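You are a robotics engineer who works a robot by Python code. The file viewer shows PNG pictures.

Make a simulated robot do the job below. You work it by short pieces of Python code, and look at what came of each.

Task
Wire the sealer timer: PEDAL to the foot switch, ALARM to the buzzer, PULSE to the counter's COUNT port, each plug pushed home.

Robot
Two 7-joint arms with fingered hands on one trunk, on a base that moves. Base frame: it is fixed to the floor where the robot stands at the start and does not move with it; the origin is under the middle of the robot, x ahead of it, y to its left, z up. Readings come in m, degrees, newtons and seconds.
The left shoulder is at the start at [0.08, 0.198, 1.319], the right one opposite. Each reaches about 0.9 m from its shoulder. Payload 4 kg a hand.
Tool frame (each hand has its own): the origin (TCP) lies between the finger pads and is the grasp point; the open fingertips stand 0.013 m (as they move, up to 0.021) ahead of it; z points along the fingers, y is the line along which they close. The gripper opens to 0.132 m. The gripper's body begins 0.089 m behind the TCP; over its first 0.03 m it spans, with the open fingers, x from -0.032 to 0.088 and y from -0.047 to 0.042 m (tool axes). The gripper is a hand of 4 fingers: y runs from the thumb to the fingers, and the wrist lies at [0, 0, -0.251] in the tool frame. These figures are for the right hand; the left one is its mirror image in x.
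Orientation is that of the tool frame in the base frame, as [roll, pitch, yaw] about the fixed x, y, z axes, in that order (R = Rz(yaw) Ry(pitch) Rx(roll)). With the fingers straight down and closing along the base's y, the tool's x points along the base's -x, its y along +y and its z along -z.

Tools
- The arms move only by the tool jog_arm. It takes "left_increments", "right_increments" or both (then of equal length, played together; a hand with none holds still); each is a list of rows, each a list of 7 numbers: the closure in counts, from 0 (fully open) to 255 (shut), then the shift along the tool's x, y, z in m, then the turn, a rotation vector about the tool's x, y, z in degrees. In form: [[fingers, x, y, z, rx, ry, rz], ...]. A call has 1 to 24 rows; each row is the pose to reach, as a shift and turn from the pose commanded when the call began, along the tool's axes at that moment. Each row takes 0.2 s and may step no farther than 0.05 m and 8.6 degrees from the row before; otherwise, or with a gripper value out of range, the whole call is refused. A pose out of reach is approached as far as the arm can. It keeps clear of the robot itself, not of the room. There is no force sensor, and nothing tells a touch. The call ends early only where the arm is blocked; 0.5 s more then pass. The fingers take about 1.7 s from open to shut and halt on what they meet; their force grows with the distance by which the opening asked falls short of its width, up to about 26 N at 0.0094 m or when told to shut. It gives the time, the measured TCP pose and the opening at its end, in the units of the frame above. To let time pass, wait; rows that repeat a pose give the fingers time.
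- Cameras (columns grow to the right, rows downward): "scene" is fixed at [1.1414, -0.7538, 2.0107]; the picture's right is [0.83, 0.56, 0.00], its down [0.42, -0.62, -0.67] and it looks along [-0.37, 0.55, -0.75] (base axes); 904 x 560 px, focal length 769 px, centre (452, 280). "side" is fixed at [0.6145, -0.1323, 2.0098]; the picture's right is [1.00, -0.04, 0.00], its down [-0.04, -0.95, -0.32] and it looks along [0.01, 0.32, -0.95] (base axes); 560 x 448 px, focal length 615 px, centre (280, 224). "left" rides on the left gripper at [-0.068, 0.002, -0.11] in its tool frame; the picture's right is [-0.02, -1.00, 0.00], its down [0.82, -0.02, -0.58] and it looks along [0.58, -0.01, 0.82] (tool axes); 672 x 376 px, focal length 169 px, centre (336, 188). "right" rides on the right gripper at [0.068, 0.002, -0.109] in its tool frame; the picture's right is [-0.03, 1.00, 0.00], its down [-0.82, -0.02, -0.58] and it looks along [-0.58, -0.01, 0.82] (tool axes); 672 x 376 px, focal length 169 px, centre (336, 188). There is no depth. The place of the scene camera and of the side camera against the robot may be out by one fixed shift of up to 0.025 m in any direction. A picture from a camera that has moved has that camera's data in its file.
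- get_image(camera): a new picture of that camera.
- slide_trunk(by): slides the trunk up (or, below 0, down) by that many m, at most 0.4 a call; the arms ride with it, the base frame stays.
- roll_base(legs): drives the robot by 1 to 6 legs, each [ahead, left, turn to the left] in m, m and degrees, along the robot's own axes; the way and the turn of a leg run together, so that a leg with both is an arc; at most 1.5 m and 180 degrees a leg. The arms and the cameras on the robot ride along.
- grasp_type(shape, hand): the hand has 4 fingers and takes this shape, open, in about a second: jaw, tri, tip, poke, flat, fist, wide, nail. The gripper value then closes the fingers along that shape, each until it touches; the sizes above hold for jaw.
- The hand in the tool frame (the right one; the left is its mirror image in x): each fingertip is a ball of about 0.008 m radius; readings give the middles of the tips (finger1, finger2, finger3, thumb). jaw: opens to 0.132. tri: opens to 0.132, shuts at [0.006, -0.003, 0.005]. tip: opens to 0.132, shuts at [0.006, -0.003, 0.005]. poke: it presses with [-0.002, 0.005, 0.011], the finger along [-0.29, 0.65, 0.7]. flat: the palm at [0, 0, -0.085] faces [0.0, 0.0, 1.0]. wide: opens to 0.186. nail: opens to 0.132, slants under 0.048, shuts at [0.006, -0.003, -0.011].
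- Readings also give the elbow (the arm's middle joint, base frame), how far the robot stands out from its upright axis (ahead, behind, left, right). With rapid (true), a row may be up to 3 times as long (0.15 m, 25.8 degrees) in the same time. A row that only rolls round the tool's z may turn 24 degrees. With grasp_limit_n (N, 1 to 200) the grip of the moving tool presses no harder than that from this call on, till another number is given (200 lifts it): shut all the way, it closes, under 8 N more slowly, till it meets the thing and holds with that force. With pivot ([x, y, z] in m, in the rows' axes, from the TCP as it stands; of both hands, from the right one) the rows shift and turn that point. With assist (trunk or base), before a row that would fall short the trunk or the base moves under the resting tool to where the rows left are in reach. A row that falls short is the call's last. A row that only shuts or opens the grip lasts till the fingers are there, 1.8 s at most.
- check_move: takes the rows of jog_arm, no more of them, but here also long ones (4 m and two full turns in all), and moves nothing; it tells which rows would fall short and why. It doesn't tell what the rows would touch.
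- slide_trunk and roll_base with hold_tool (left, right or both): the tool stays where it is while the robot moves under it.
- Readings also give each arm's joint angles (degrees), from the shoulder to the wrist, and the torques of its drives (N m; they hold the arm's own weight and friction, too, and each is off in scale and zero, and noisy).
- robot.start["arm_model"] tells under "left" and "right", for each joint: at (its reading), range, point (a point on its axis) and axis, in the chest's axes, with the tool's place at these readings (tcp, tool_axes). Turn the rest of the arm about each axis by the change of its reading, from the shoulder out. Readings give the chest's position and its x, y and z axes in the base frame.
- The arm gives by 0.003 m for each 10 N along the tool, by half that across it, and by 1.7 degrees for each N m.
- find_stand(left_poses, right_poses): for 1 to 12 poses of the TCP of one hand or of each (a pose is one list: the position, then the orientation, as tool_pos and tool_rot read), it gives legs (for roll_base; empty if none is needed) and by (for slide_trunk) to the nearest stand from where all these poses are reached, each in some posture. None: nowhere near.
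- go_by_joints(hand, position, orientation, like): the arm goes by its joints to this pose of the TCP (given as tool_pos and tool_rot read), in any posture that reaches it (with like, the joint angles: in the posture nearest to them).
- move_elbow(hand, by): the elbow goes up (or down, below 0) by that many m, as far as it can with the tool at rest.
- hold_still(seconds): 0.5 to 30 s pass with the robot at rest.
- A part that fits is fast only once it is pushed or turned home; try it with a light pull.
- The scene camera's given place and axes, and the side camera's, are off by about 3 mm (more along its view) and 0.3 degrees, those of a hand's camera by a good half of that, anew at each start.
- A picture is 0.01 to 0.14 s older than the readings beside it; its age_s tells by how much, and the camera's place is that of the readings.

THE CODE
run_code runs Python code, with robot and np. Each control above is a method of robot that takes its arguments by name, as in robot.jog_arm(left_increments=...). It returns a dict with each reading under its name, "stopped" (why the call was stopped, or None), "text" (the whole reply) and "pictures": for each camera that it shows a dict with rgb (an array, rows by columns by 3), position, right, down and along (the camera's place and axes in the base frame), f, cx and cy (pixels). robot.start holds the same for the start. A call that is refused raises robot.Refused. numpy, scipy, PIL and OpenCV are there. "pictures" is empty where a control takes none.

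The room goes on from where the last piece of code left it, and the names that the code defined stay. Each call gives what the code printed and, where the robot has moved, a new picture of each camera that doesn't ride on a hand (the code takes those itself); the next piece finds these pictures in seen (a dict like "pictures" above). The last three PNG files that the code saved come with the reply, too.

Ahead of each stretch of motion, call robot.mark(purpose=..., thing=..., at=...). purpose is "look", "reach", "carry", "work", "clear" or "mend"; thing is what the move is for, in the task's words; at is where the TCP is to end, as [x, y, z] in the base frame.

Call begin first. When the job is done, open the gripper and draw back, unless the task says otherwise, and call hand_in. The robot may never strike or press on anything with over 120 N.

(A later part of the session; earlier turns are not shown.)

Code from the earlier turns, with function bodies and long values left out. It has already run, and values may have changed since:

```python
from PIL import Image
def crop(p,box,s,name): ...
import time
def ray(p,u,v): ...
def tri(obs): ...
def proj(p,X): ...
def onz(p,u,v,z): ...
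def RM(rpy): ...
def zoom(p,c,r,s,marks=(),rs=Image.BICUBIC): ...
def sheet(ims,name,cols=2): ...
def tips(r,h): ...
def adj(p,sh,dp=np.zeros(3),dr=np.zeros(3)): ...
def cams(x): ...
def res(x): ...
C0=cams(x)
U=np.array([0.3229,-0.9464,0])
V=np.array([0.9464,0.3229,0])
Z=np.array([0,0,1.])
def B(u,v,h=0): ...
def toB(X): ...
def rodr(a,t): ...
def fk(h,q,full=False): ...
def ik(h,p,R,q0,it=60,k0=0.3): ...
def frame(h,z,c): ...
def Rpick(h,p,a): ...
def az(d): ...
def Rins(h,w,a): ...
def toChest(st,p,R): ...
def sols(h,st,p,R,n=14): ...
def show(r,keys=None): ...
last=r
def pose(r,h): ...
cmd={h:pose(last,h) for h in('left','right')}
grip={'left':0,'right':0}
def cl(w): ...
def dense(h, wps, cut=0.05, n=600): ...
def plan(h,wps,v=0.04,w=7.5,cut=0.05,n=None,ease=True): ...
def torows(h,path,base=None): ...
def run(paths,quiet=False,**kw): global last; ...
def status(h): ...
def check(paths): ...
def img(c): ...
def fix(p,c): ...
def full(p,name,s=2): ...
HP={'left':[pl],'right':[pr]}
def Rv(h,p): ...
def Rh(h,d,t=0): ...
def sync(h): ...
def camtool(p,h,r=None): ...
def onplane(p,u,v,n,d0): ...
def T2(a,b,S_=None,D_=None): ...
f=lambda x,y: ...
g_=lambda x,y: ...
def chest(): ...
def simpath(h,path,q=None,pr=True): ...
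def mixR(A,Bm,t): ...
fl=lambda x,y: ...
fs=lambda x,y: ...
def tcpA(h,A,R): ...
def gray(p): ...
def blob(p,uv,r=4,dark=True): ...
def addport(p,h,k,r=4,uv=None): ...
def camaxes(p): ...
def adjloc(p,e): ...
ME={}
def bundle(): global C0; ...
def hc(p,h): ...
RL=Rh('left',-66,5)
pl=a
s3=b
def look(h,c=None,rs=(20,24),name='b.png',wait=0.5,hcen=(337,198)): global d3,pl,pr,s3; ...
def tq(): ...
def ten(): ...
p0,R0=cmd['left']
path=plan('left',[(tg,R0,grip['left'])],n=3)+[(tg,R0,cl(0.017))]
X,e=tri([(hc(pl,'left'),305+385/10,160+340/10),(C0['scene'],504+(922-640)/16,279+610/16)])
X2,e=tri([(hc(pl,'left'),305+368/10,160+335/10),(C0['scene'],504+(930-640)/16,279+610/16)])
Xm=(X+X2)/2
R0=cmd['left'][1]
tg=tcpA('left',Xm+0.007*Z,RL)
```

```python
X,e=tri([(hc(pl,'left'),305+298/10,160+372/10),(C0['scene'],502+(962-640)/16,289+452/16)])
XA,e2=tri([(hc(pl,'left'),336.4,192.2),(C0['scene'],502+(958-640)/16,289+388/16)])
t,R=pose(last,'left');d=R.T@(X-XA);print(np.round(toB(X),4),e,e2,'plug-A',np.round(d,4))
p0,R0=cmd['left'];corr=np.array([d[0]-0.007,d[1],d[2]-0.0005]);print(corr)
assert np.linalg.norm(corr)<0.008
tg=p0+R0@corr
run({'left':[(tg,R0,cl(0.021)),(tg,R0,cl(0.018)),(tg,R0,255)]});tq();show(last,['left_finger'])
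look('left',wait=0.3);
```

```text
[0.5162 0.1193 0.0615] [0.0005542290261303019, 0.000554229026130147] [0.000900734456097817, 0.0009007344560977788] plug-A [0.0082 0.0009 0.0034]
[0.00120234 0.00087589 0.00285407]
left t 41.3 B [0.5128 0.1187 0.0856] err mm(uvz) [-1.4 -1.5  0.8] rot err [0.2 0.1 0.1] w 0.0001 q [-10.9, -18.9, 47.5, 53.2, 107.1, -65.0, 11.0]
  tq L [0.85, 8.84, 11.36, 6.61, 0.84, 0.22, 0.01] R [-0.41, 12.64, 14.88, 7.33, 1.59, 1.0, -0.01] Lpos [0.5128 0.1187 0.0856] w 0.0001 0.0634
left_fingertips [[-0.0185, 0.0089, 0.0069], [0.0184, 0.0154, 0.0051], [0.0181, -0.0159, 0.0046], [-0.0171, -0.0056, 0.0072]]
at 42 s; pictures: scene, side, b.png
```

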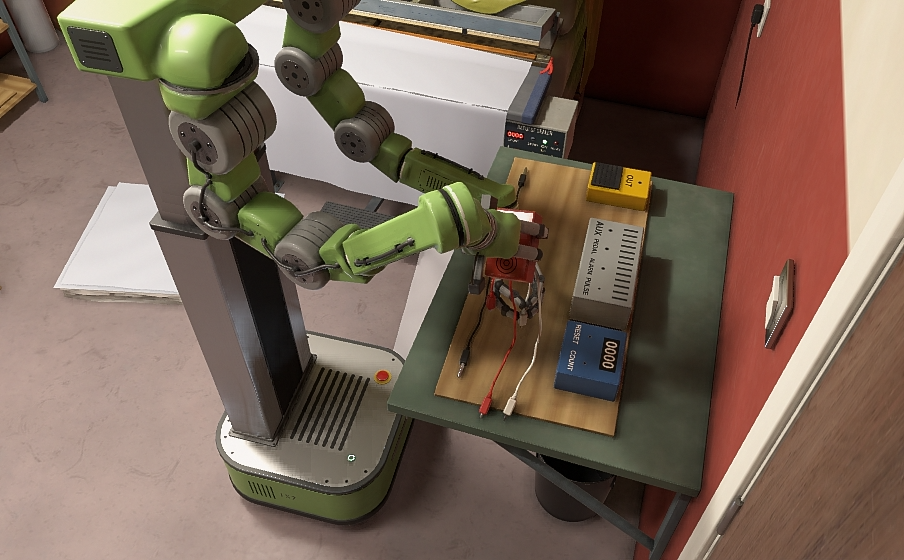

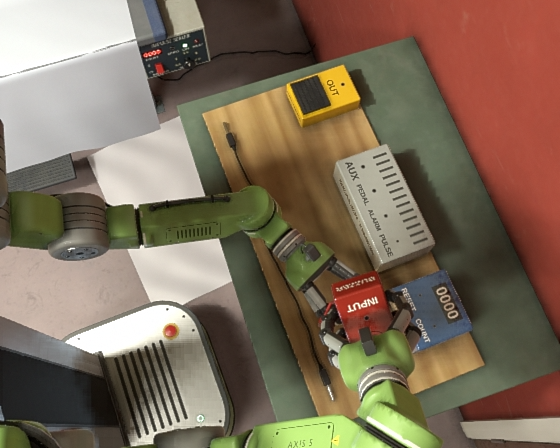

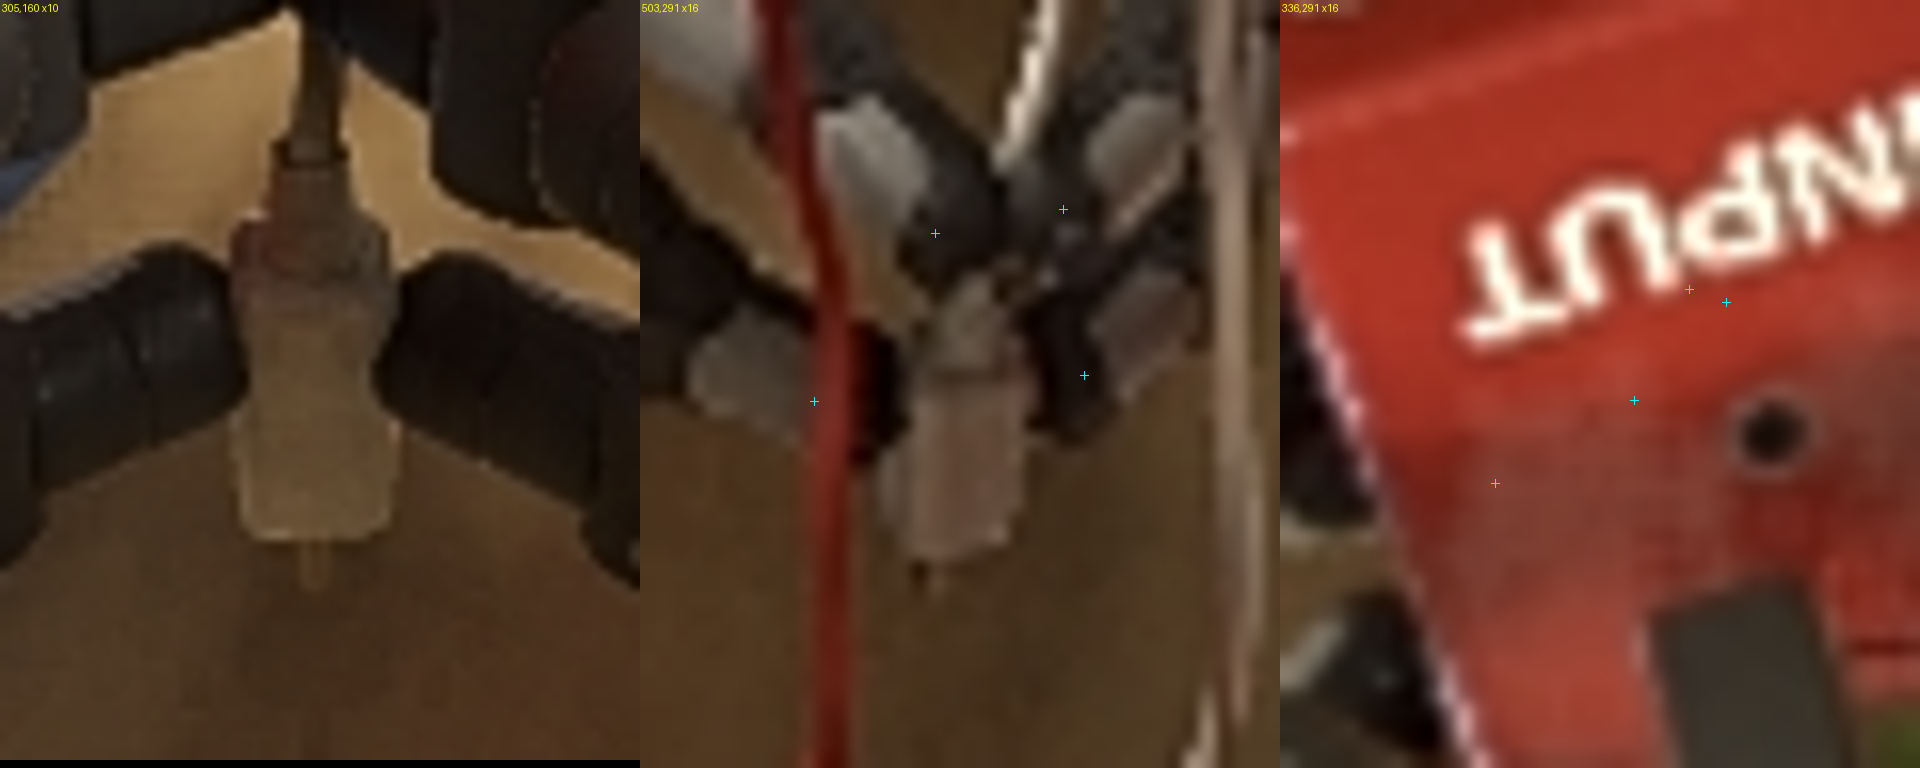

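```python
def edge(p,y0=196,y1=222):
    g=gray(p)[y0:y1,331:342].mean(1);d=g[:-2]-g[2:];return y0+1+np.argmax(d)+0.5
print('edge',edge(pl))
Fprev=0;e0=edge(pl)
robot.mark(purpose='mend',thing='white lead caught under the buzzer',at=(cmd['left'][0]-0.02*Z).tolist())
for i,dz in enumerate([0.008,0.005,0.005,0.004]):
    p0,R0=cmd['left']
    run({'left':plan('left',[(p0-dz*Z,R0,255)],n=2,ease=False)},quiet=True);tq();F=ten();p=img('left');print('F',round(F,1),'edge',edge(p))
    if F>12 or (i>0 and F<Fprev-2) or edge(p)<e0-3: break
    Fprev=F
look('left');full(pl,'a.png')
```

```text
edge 214.5
  tq L [1.26, 6.59, 8.76, 4.47, -0.16, 0.07, 0.09] R [-0.46, 14.04, 17.0, 8.46, 2.05, 1.39, -0.04] Lpos [0.512  0.121  0.0805] w 0.0001 0.0634
F 4.3 edge 213.5
  tq L [1.02, 4.66, 6.57, 3.0, -0.93, 0.05, 0.07] R [-0.53, 15.71, 18.94, 9.43, 2.61, 1.73, -0.1] Lpos [0.514  0.1219 0.0764] w 0.0001 0.0635
F 7.1 edge 213.5
  tq L [1.44, 2.82, 3.54, 0.87, -1.8, -0.15, 0.03] R [-0.59, 17.64, 20.86, 10.74, 3.18, 2.03, -0.17] Lpos [0.5145 0.1207 0.0751] w 0.0001 0.0634
F 11.1 edge 213.5
  tq L [1.36, 1.05, 1.97, -0.39, -2.53, -0.03, 0.04] R [-0.38, 19.22, 22.08, 11.76, 3.61, 2.3, -0.21] Lpos [0.5144 0.1212 0.0727] w 0.0001 0.0634
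F 13.5 edge 213.5
at 46 s; pictures: scene, side, b.png, a.png
```

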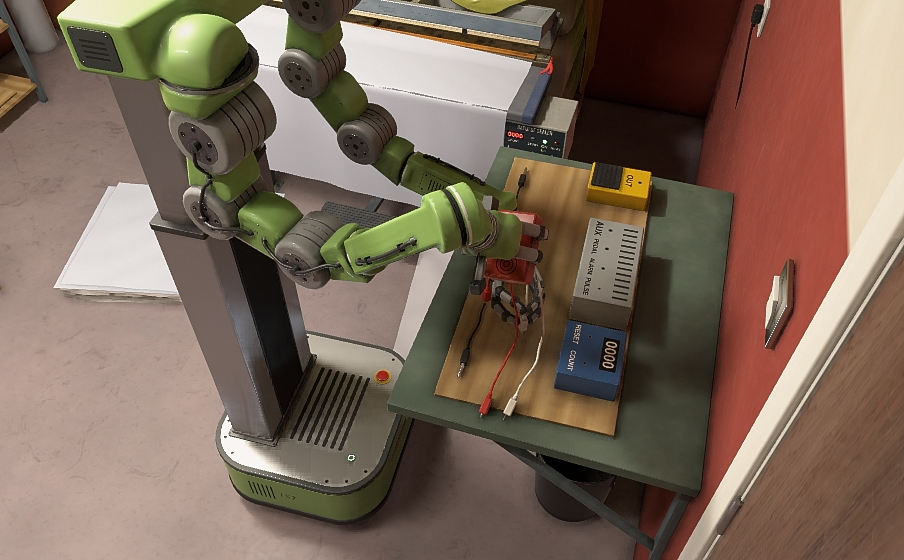

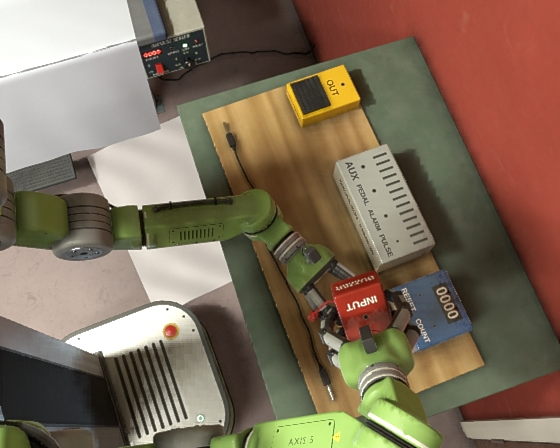

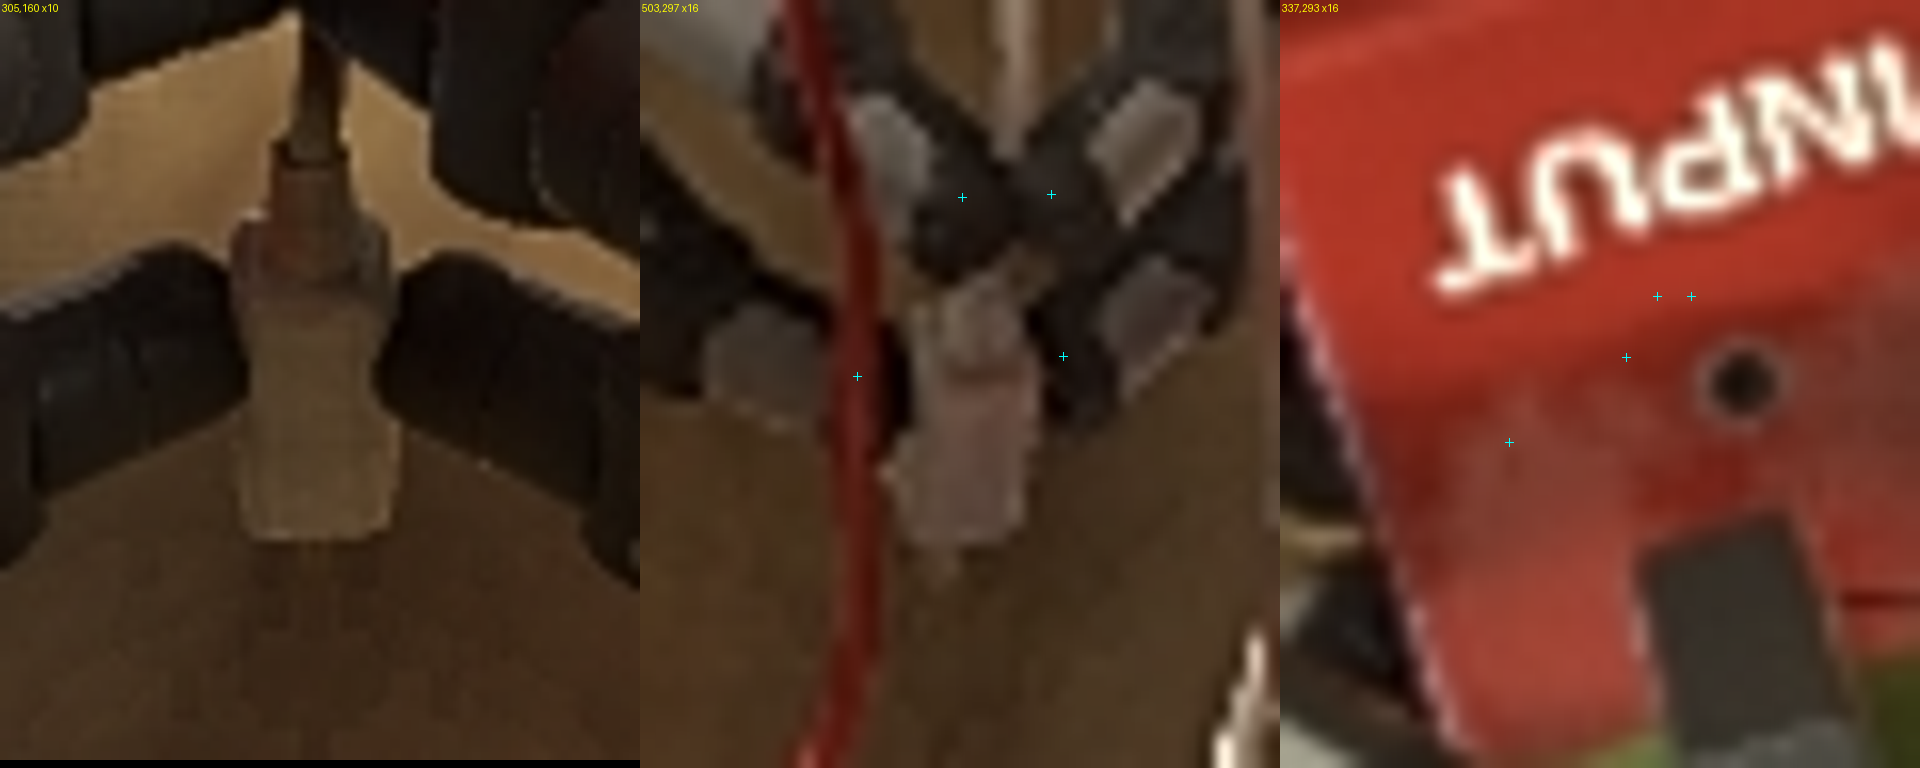

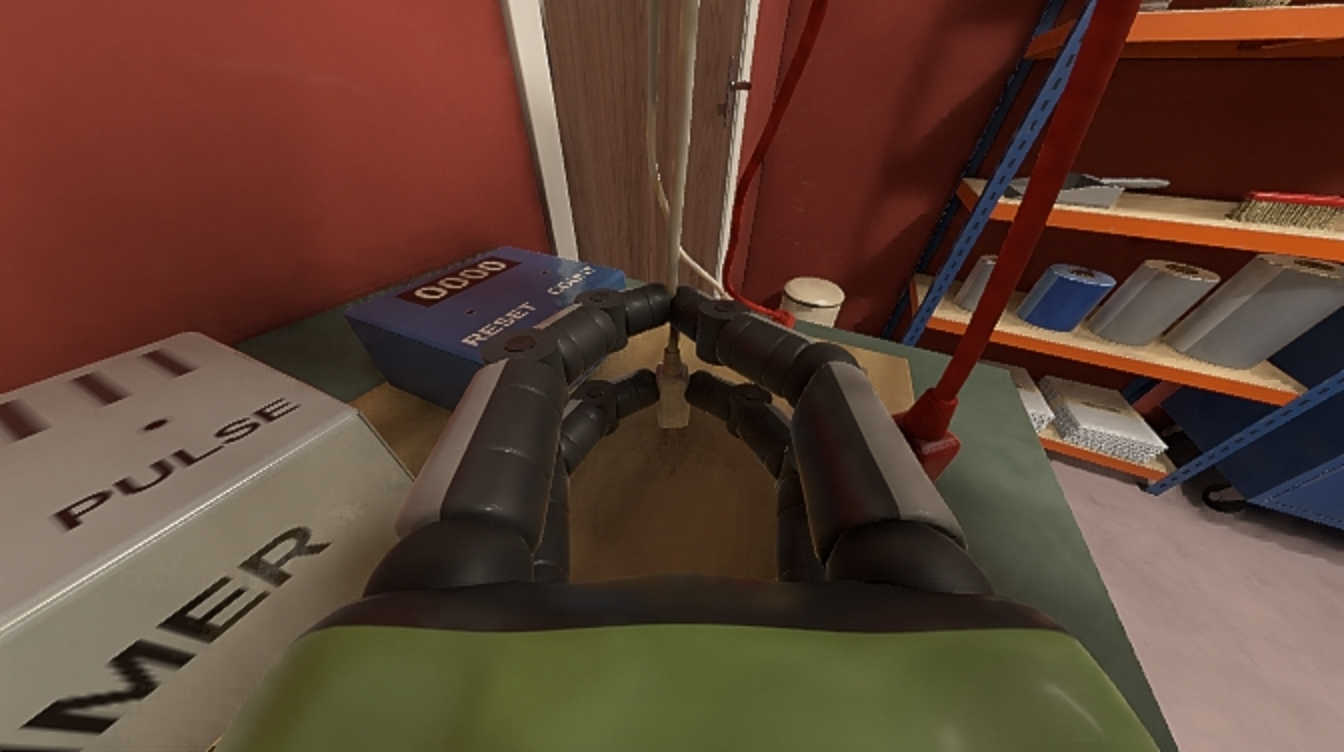

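```python
def bzpos(): 
    p=img('right');return np.round(blob(p,(334,202.3),6),2),p
b0,p=bzpos();print('buzzer port px',b0,'at grasp',np.round(blob(HP['right'][2],(334,202.3),6),2))
Fprev=ten()
robot.mark(purpose='mend',thing='white lead caught under the buzzer',at=(cmd['right'][0]+0.012*Z).tolist())
for i in range(3):
    p0,R0=cmd['right']
    run({'right':plan('right',[(p0+0.004*Z,R0,255)],n=2,ease=False)},quiet=True);tq();F=ten();p=img('left');b,pr=bzpos();print('F',round(F,1),'edge',edge(p),'bz',b)
    if F>20 or F<Fprev-2 or edge(p)<e0-4 or np.linalg.norm(b-b0)>2: break
    Fprev=F
look('left');full(pl,'a.png')
```

```text
buzzer port px [335.01 201.91] at grasp [333.99 202.65]
  tq L [1.14, -0.98, -0.04, -2.23, -3.29, -0.22, 0.13] R [-0.44, 21.07, 23.86, 12.86, 4.05, 2.61, -0.26] Lpos [0.5153 0.1217 0.0758] w 0.0001 0.0633
F 16.9 edge 213.5 bz [335.05 201.8 ]
  tq L [1.57, -2.65, -2.32, -3.82, -4.06, -0.28, 0.15] R [-0.34, 21.76, 25.46, 13.96, 4.5, 2.96, -0.32] Lpos [0.5144 0.1219 0.0766] w 0.0001 0.0633
F 19.9 edge 213.5 bz [335.11 201.61]
  tq L [1.83, -4.22, -3.68, -5.45, -4.67, -0.31, 0.06] R [-0.28, 23.6, 27.01, 14.61, 4.94, 3.31, -0.34] Lpos [0.5154 0.1225 0.0797] w 0.0001 0.063
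F 23.0 edge 213.5 bz [335.22 201.22]
at 48 s; pictures: scene, side, b.png, a.png
```

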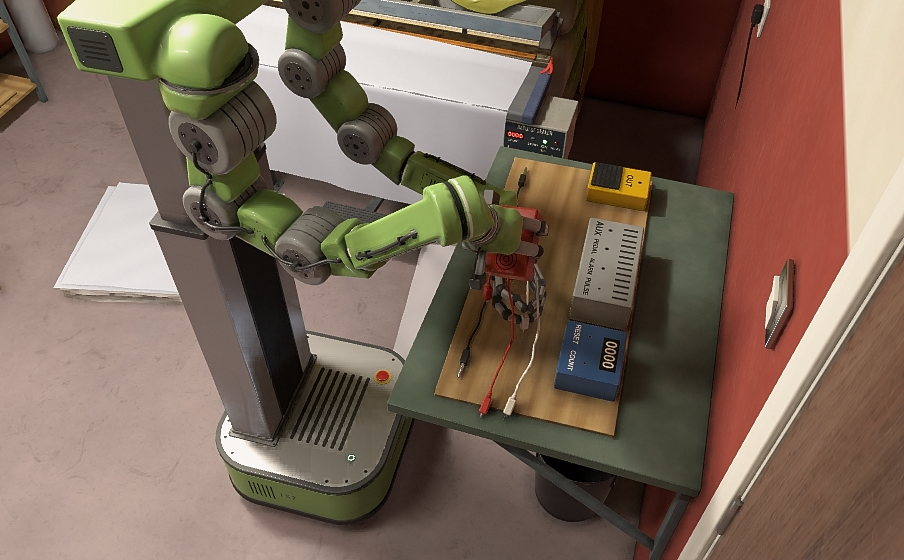

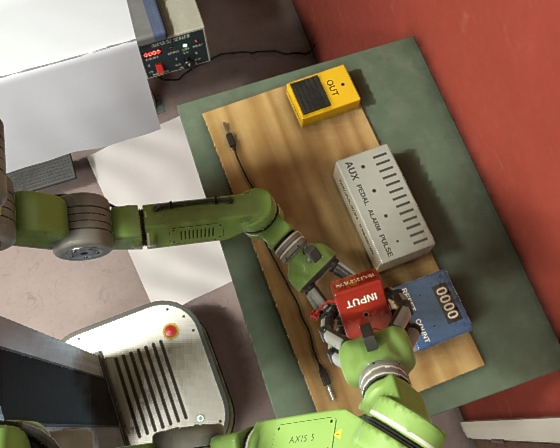

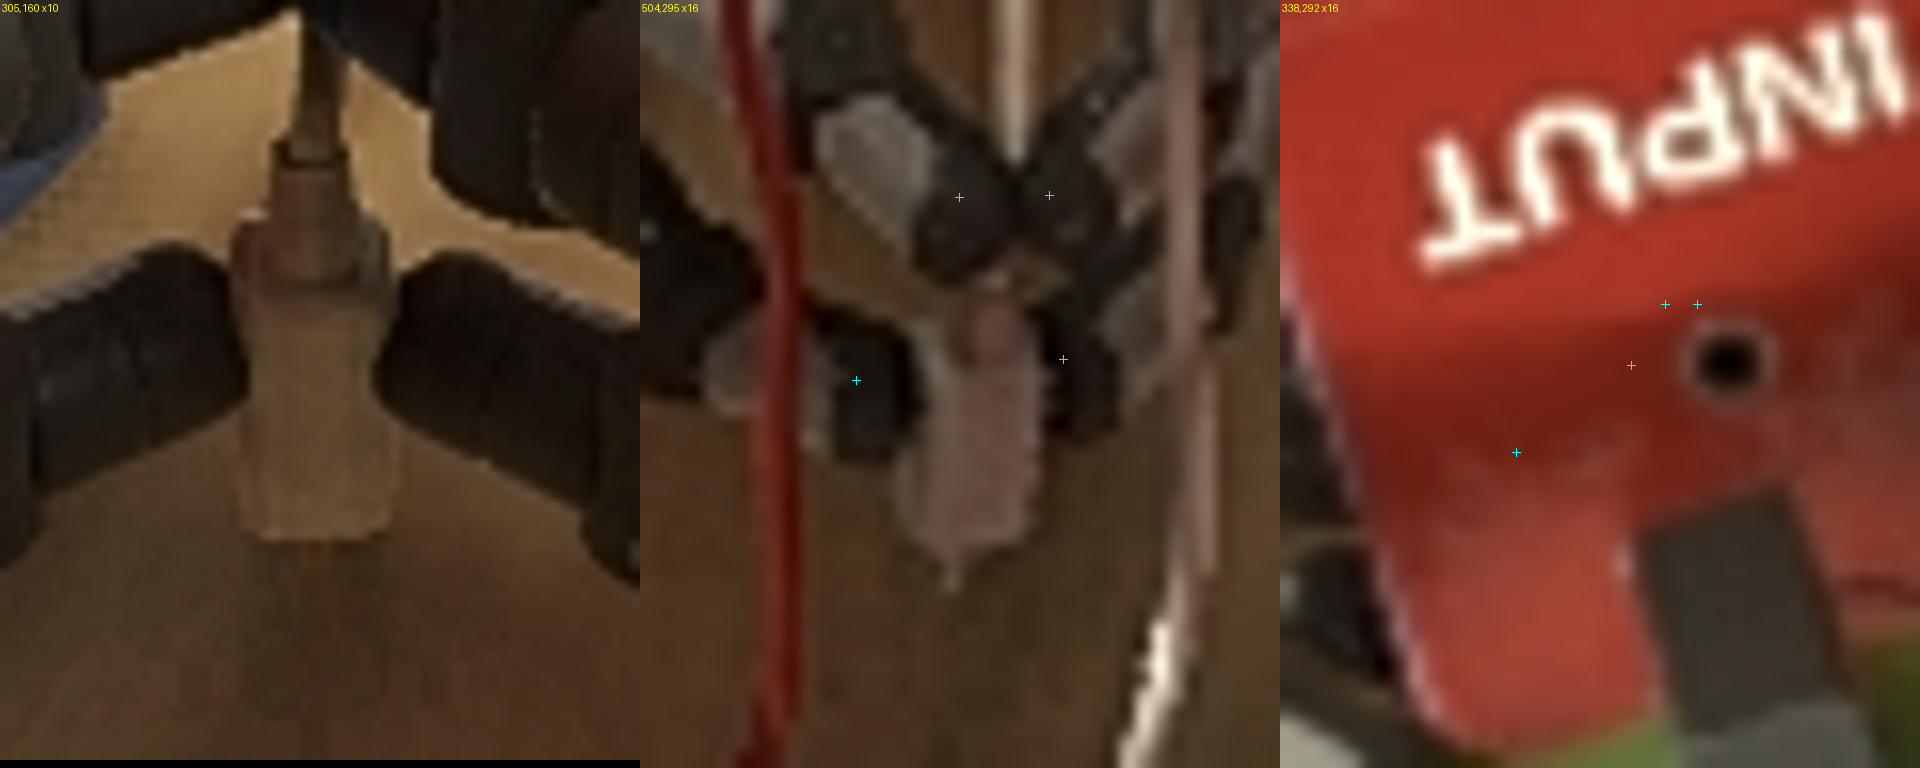

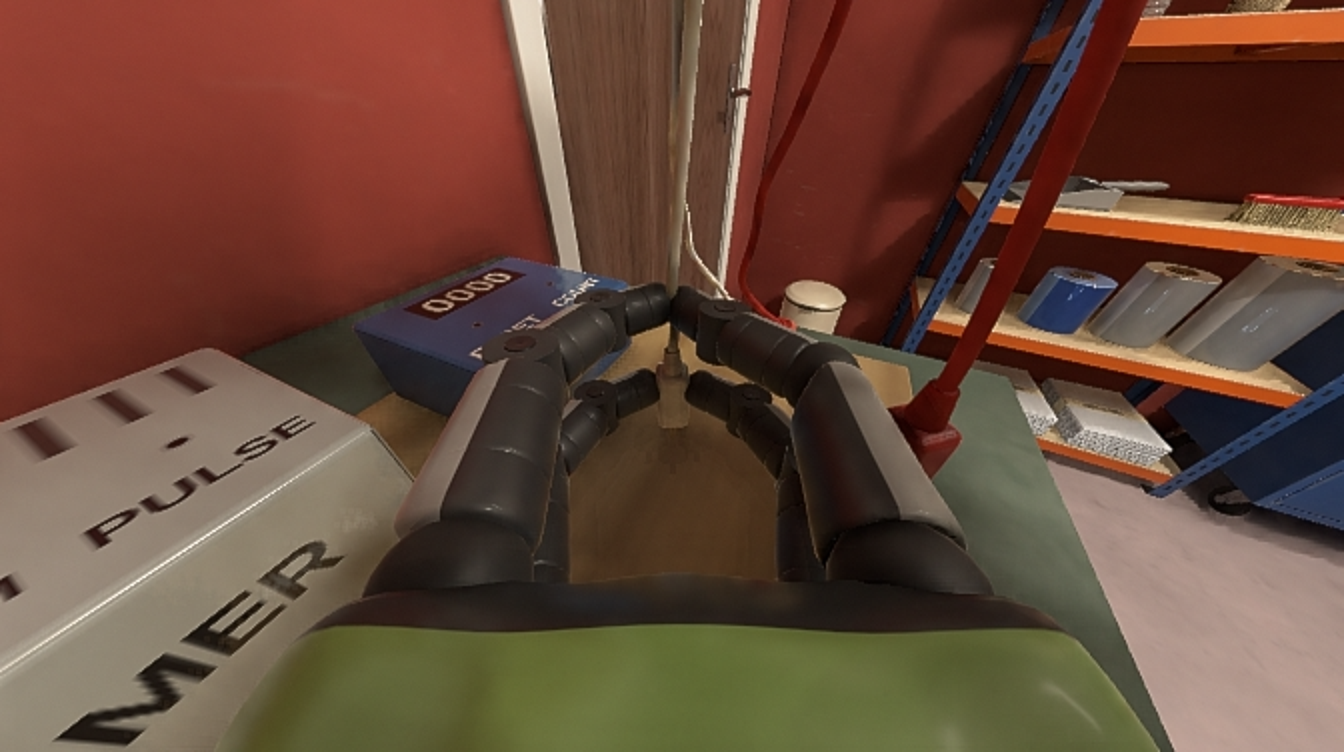

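```python
show(last,['left_finger'])
R1=Rh('left',-38,0);tg=tcpA('left',B(0.468,0.115,0.18),R1)
p0,R0=cmd['left']
path=plan('left',[(p0+0.04*Z,R0,255),(tg,R1,255)],v=0.025,w=5,cut=0.04)
c=check({'left':path})
robot.mark(purpose='look',thing='white lead caught under the buzzer',at=tg.tolist())
run({'left':path});tq()
time.sleep(1.0);pl=img('left');HP['left'].append(pl);full(pl,'a.png')
t,R=pose(last,'right');ap=t+R@np.array([-0.005,-0.005,0.029]);c_=proj(hc(pl,'left'),ap);print(c_)
zoom(pl,(c_[0],max(c_[1],55)),(70,55),10).save('b.png')
```

```text
left_fingertips [[-0.017, 0.0069, 0.0048], [0.0178, 0.0119, 0.0037], [0.0176, -0.012, 0.0032], [-0.0177, -0.0032, 0.0042]]
every row is in reach
left fingertips at the last pose, as now bent (base frame): [[0.738, 0.114, 1.065], [0.739, 0.119, 1.029], [0.73, 0.096, 1.029], [0.735, 0.104, 1.065]]
left t 50.0 B [0.4648 0.111  0.1996] err mm(uvz) [-0.  -0.   1.6] rot err [ 0.4  0.5 -0.3] w 0.0001 q [-20.3, -49.6, 66.0, 77.5, 83.0, -22.1, 19.0]
  tq L [1.16, 4.79, 10.24, 7.83, 0.44, 0.27, -0.01] R [-0.73, 12.58, 14.68, 7.35, 1.49, 0.98, 0.03] Lpos [0.4648 0.111  0.1996] w 0.0001 0.0633
[418.2349294   61.87970486]
at 51 s; pictures: scene, side, a.png, b.png
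```

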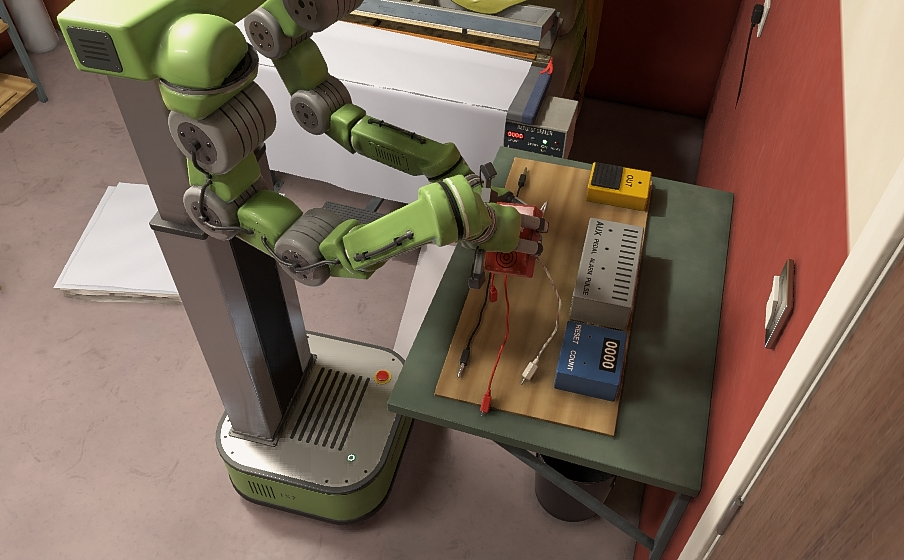

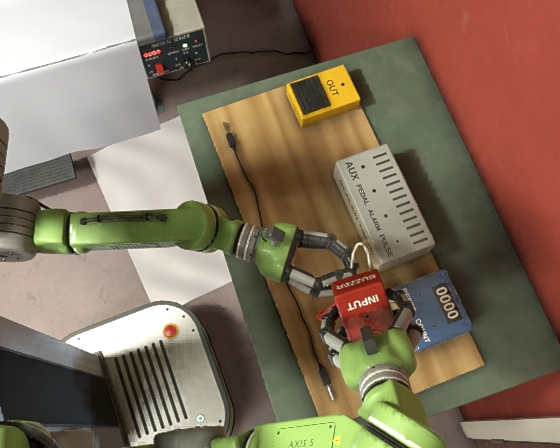

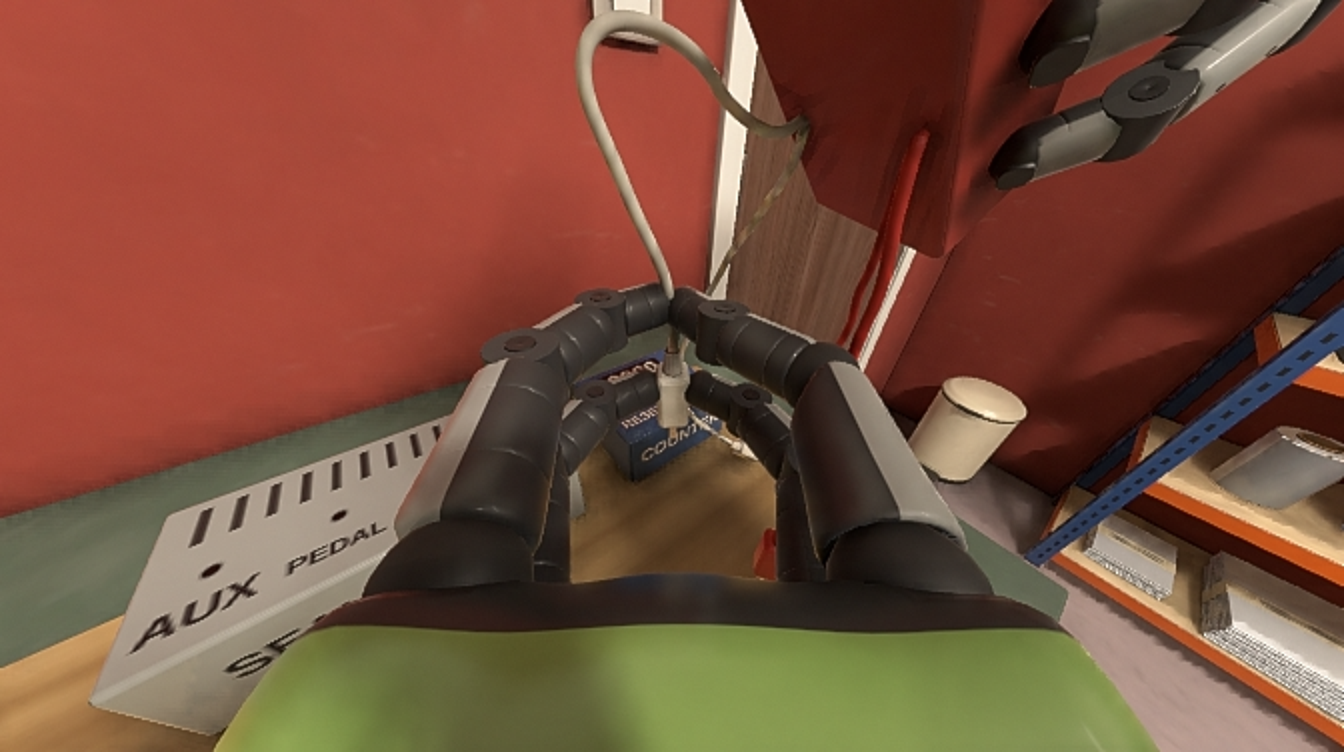

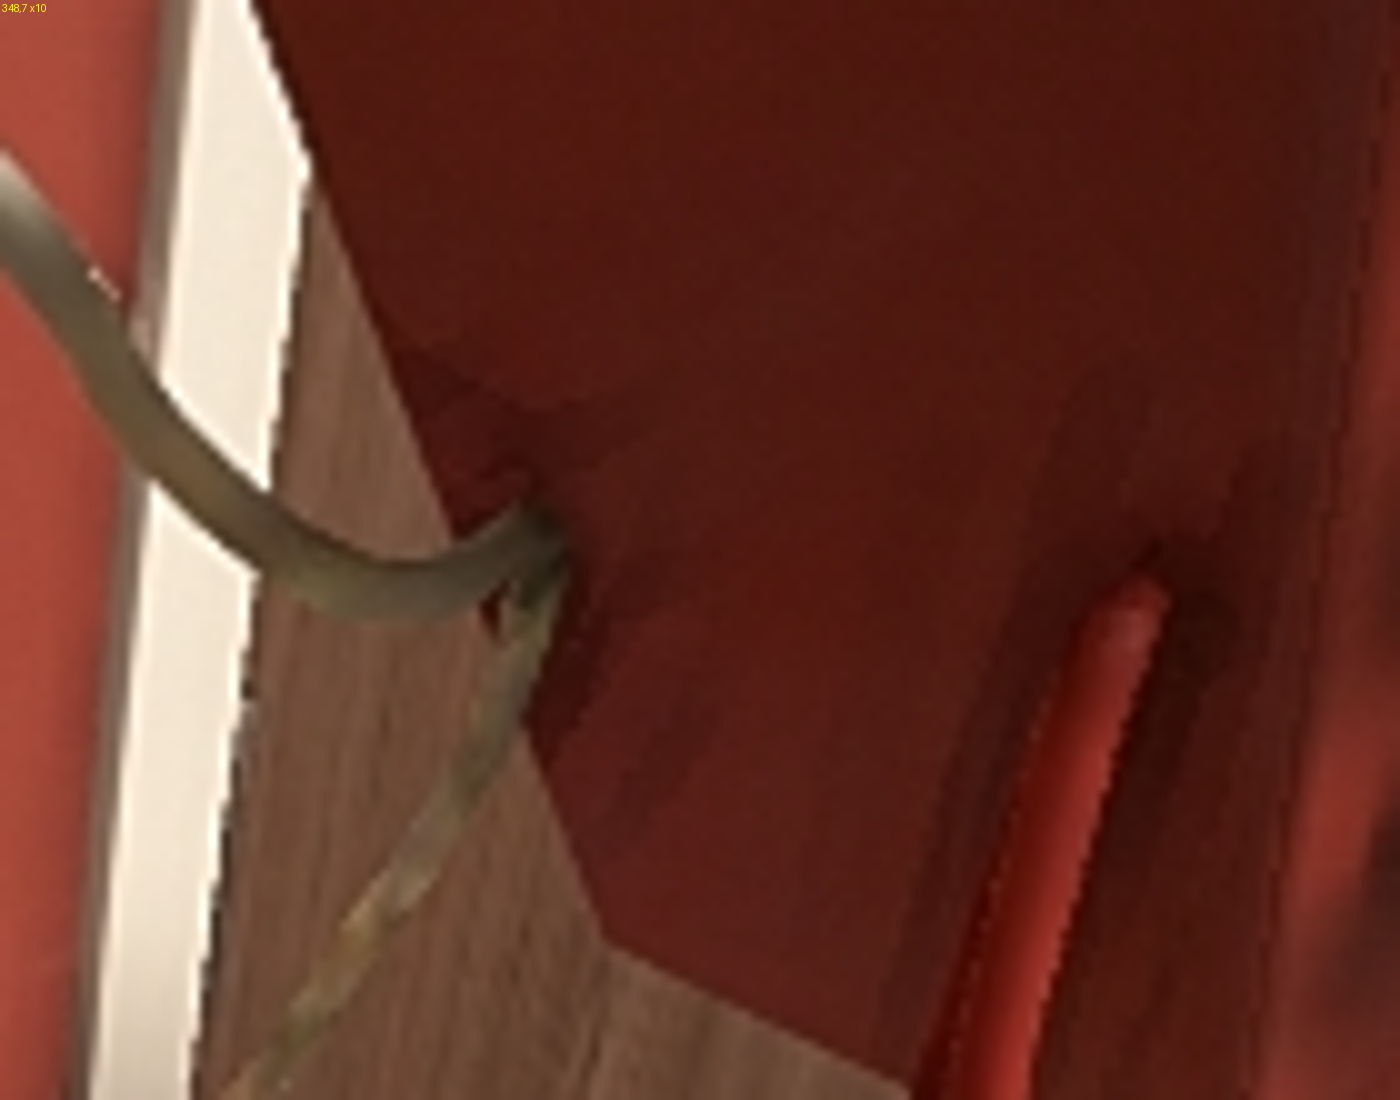

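```python
def fitbz(p,obs,guess):
    # pose of the buzzer's underside (centre, axes) from edge points; obs: list of (kind, u, v)
    pass
t,R=pose(last,'right');q=hc(pl,'left')
f2=lambda x,y:(348+x/10,7+y/10)
for zz in(0.026,0.029,0.032):
    print(zz)
    for nm,a in [('w apex',f2(550,535)),('r apex',f2(1140,590)),('corner w',f2(603,940)),('edge w',f2(250,0)),('corner r',(943/2,256/2)),('edge r',(982/2,0))]:
        X=onplane(q,*a,R[:,2],R[:,2]@t+zz);print('  ',nm,np.round(R.T@(X-t),4),np.round(toB(X),3))
print(ME)
zoom(pl,(440,75),(110,75),8).save('a.png')
a=np.asarray(Image.open('a.png')).astype(float);Image.fromarray(np.clip((a/255)**0.6*255,0,255).astype(np.uint8)).save('a.png')
```

```text
0.026
   w apex [ 0.004  -0.0248  0.026 ] [0.538 0.125 0.274]
   r apex [-0.0093  0.0245  0.026 ] [0.523 0.076 0.271]
   corner w [ 0.0598 -0.0332  0.026 ] [0.581 0.138 0.241]
   edge w [-0.0328 -0.0408  0.026 ] [0.51  0.137 0.301]
   corner r [0.0485 0.0375 0.026 ] [0.567 0.068 0.232]
   edge r [-0.0435  0.0335  0.026 ] [0.496 0.064 0.291]
0.029
   w apex [-0.0009 -0.0203  0.029 ] [0.532 0.121 0.274]
   r apex [-0.0135  0.0269  0.029 ] [0.518 0.074 0.271]
   corner w [ 0.0526 -0.0283  0.029 ] [0.574 0.133 0.242]
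   edge w [-0.0361 -0.0356  0.029 ] [0.506 0.133 0.3  ]
   corner r [0.0418 0.0394 0.029 ] [0.559 0.066 0.233]
   edge r [-0.0463  0.0355  0.029 ] [0.492 0.063 0.29 ]
0.032
   w apex [-0.0057 -0.0158  0.032 ] [0.526 0.117 0.274]
   r apex [-0.0178  0.0293  0.032 ] [0.512 0.072 0.271]
   corner w [ 0.0454 -0.0235  0.032 ] [0.566 0.128 0.243]
   edge w [-0.0394 -0.0305  0.032 ] [0.501 0.128 0.298]
   corner r [0.0351 0.0413 0.032 ] [0.552 0.065 0.235]
   edge r [-0.0492  0.0376  0.032 ] [0.487 0.061 0.289]
{'left': array([-0.000926  ,  0.00057001,  0.00062494, -0.00048328,  0.00012941,
        0.00037532]), 'right': array([-0.00133193, -0.0006238 ,  0.00343483,  0.0025895 , -0.0008588 ,
       -0.00065865])}
at 51 s; pictures: a.png
```

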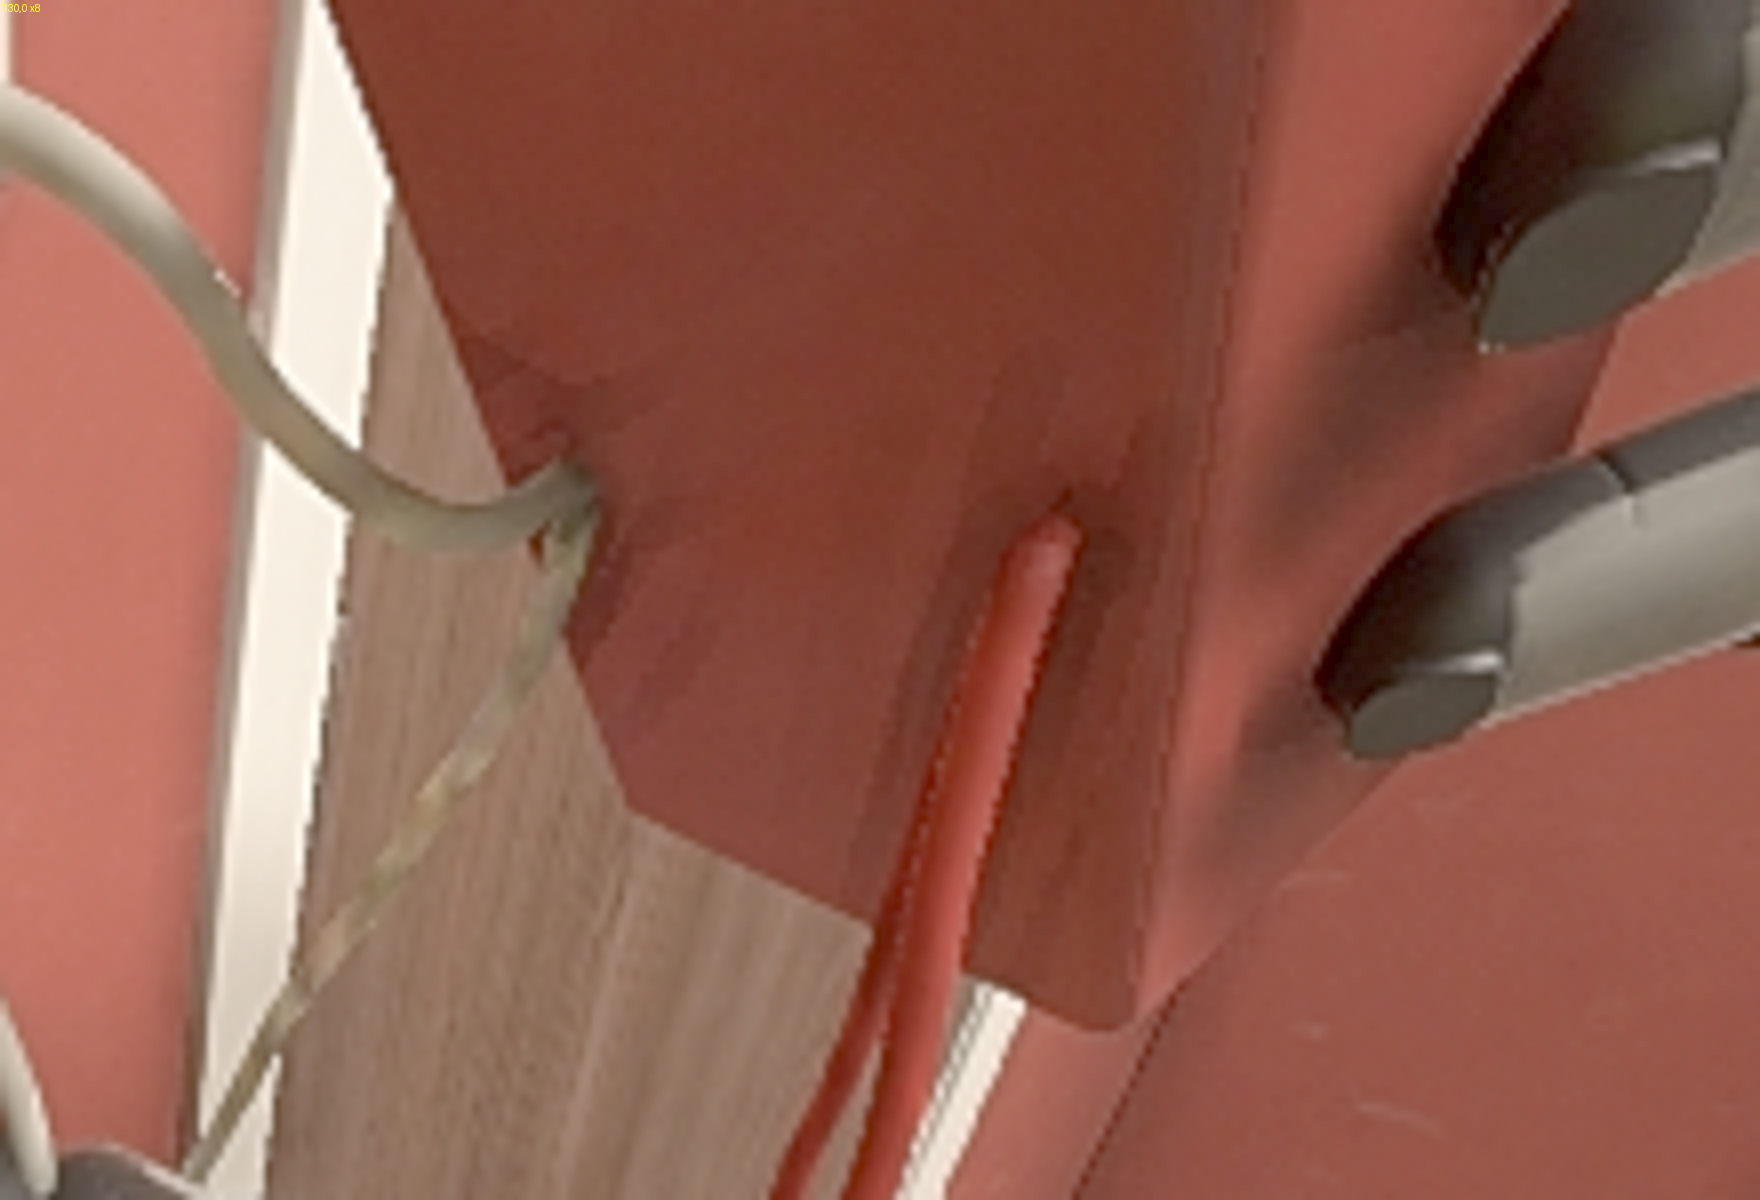

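```python
PT,RT=p0.copy(),R0.copy()
path=plan('left',[(PT+0.06*Z,RT,255),(PT+0.02*Z,RT,255)],v=0.025,w=5,cut=0.04)
robot.mark(purpose='mend',thing='white lead caught under the buzzer',at=(PT+0.01*Z).tolist())
run({'left':path});tq();print(ten())
F=ten()
if F<13:
    p0,R0=cmd['left'];run({'left':plan('left',[(p0-min(0.011,(15-F)/760)*Z,R0,255)],n=2,ease=False)});tq();print(ten())
t,R=pose(last,'right');APW=np.array([0.0,-0.022,0.028])
def rollabout(h,apt,ang,n,dp=np.zeros(3)):
    p0,R0=cmd[h];c=p0+R0@apt;out=[]
    for i in range(1,n+1):
        R=R0@rodr([0,0,1],np.radians(ang*i/n));out.append((c+dp*i/n-R@apt,R,255))
    return out
pr_=rollabout('right',APW,-90,12);simpath('right',pr_[2::3]);c=check({'right':pr_})
```

```text
left t 53.3 B [0.5135 0.1209 0.0878] err mm(uvz) [-0.6  0.8  5. ] rot err [ 0.1 -0.4  0. ] w 0.0001 q [-10.9, -18.0, 45.8, 54.4, 107.6, -65.0, 11.2]
  tq L [1.58, 5.24, 6.89, 3.48, -0.88, -0.13, 0.12] R [-0.73, 16.26, 18.55, 9.27, 2.5, 1.72, -0.12] Lpos [0.5135 0.1209 0.0878] w 0.0001 0.0629
6.169811320754716
left t 54.1 B [0.5156 0.123  0.0834] err mm(uvz) [ 1.4  2.9 11.6] rot err [ 0.2 -0.7  0.2] w 0.0001 q [-11.1, -16.4, 44.5, 53.2, 108.5, -64.9, 9.7]
  tq L [1.64, 0.87, 0.14, -1.82, -2.82, -0.3, 0.04] R [-0.5, 19.57, 23.08, 12.17, 3.78, 2.55, -0.23] Lpos [0.5156 0.123  0.0834] w 0.0001 0.0629
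16.169811320754718
[ 16 -14  84  61 158 160 -79] 0.0 elbow [ 0.65 -0.2   0.29]
[  16  -13   86   58  160  158 -101] 0.0 elbow [ 0.65 -0.2   0.3 ]
[  17  -12   86   55  161  156 -123] 0.0 elbow [ 0.65 -0.2   0.3 ]
[  17  -10   86   52  162  154 -145] 0.0 elbow [ 0.65 -0.19  0.31]
every row is in reach
right fingertips at the last pose, as now bent (base frame): [[0.8, -0.007, 1.106], [0.766, -0.015, 1.099], [0.74, 0.042, 1.147], [0.774, 0.049, 1.156]]
at 54 s; pictures: scene, side
```

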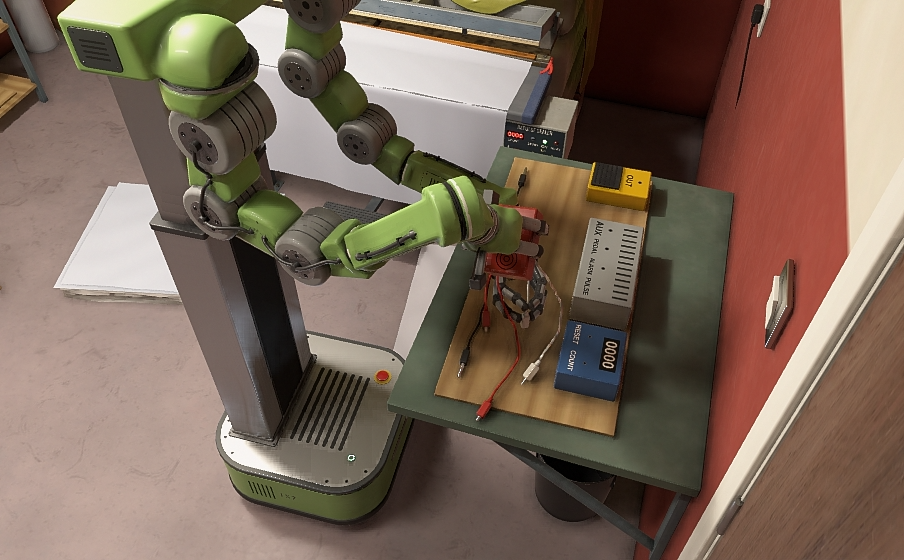

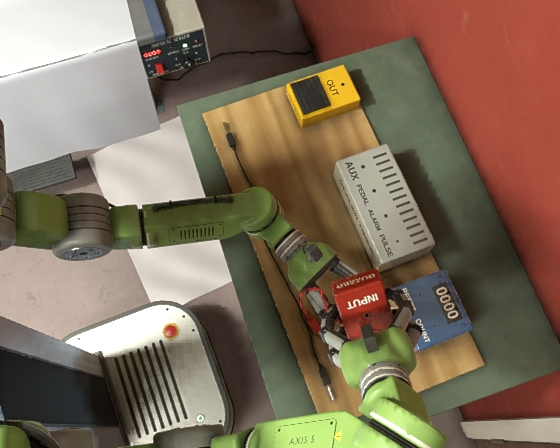

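```python
robot.mark(purpose='mend',thing='white lead caught under the buzzer',at=pr_[-1][0].tolist())
F=ten();rolled=0
for i in range(3):
    run({'right':rollabout('right',APW,-30,4,dp=np.clip((17-F)/760,-0.005,0.004)*Z)},quiet=True);rolled-=30;tq();F=ten();b,pr=bzpos();print('F',round(F,1),b,edge(img('left')))
    if F<4 or F>24 or np.linalg.norm(b-b0)>3: break
look('left');full(pl,'a.png')
```

```text
tq L [0.46, 8.48, 11.57, 7.28, 0.86, 0.27, 0.07] R [-0.45, 12.5, 14.75, 7.65, 1.59, 0.84, 0.05] Lpos [0.514  0.1208 0.0743] w 0.0001 0.063
F -1.0 [335.73 201.85] 213.5
at 57 s; pictures: scene, side, b.png, a.png
```

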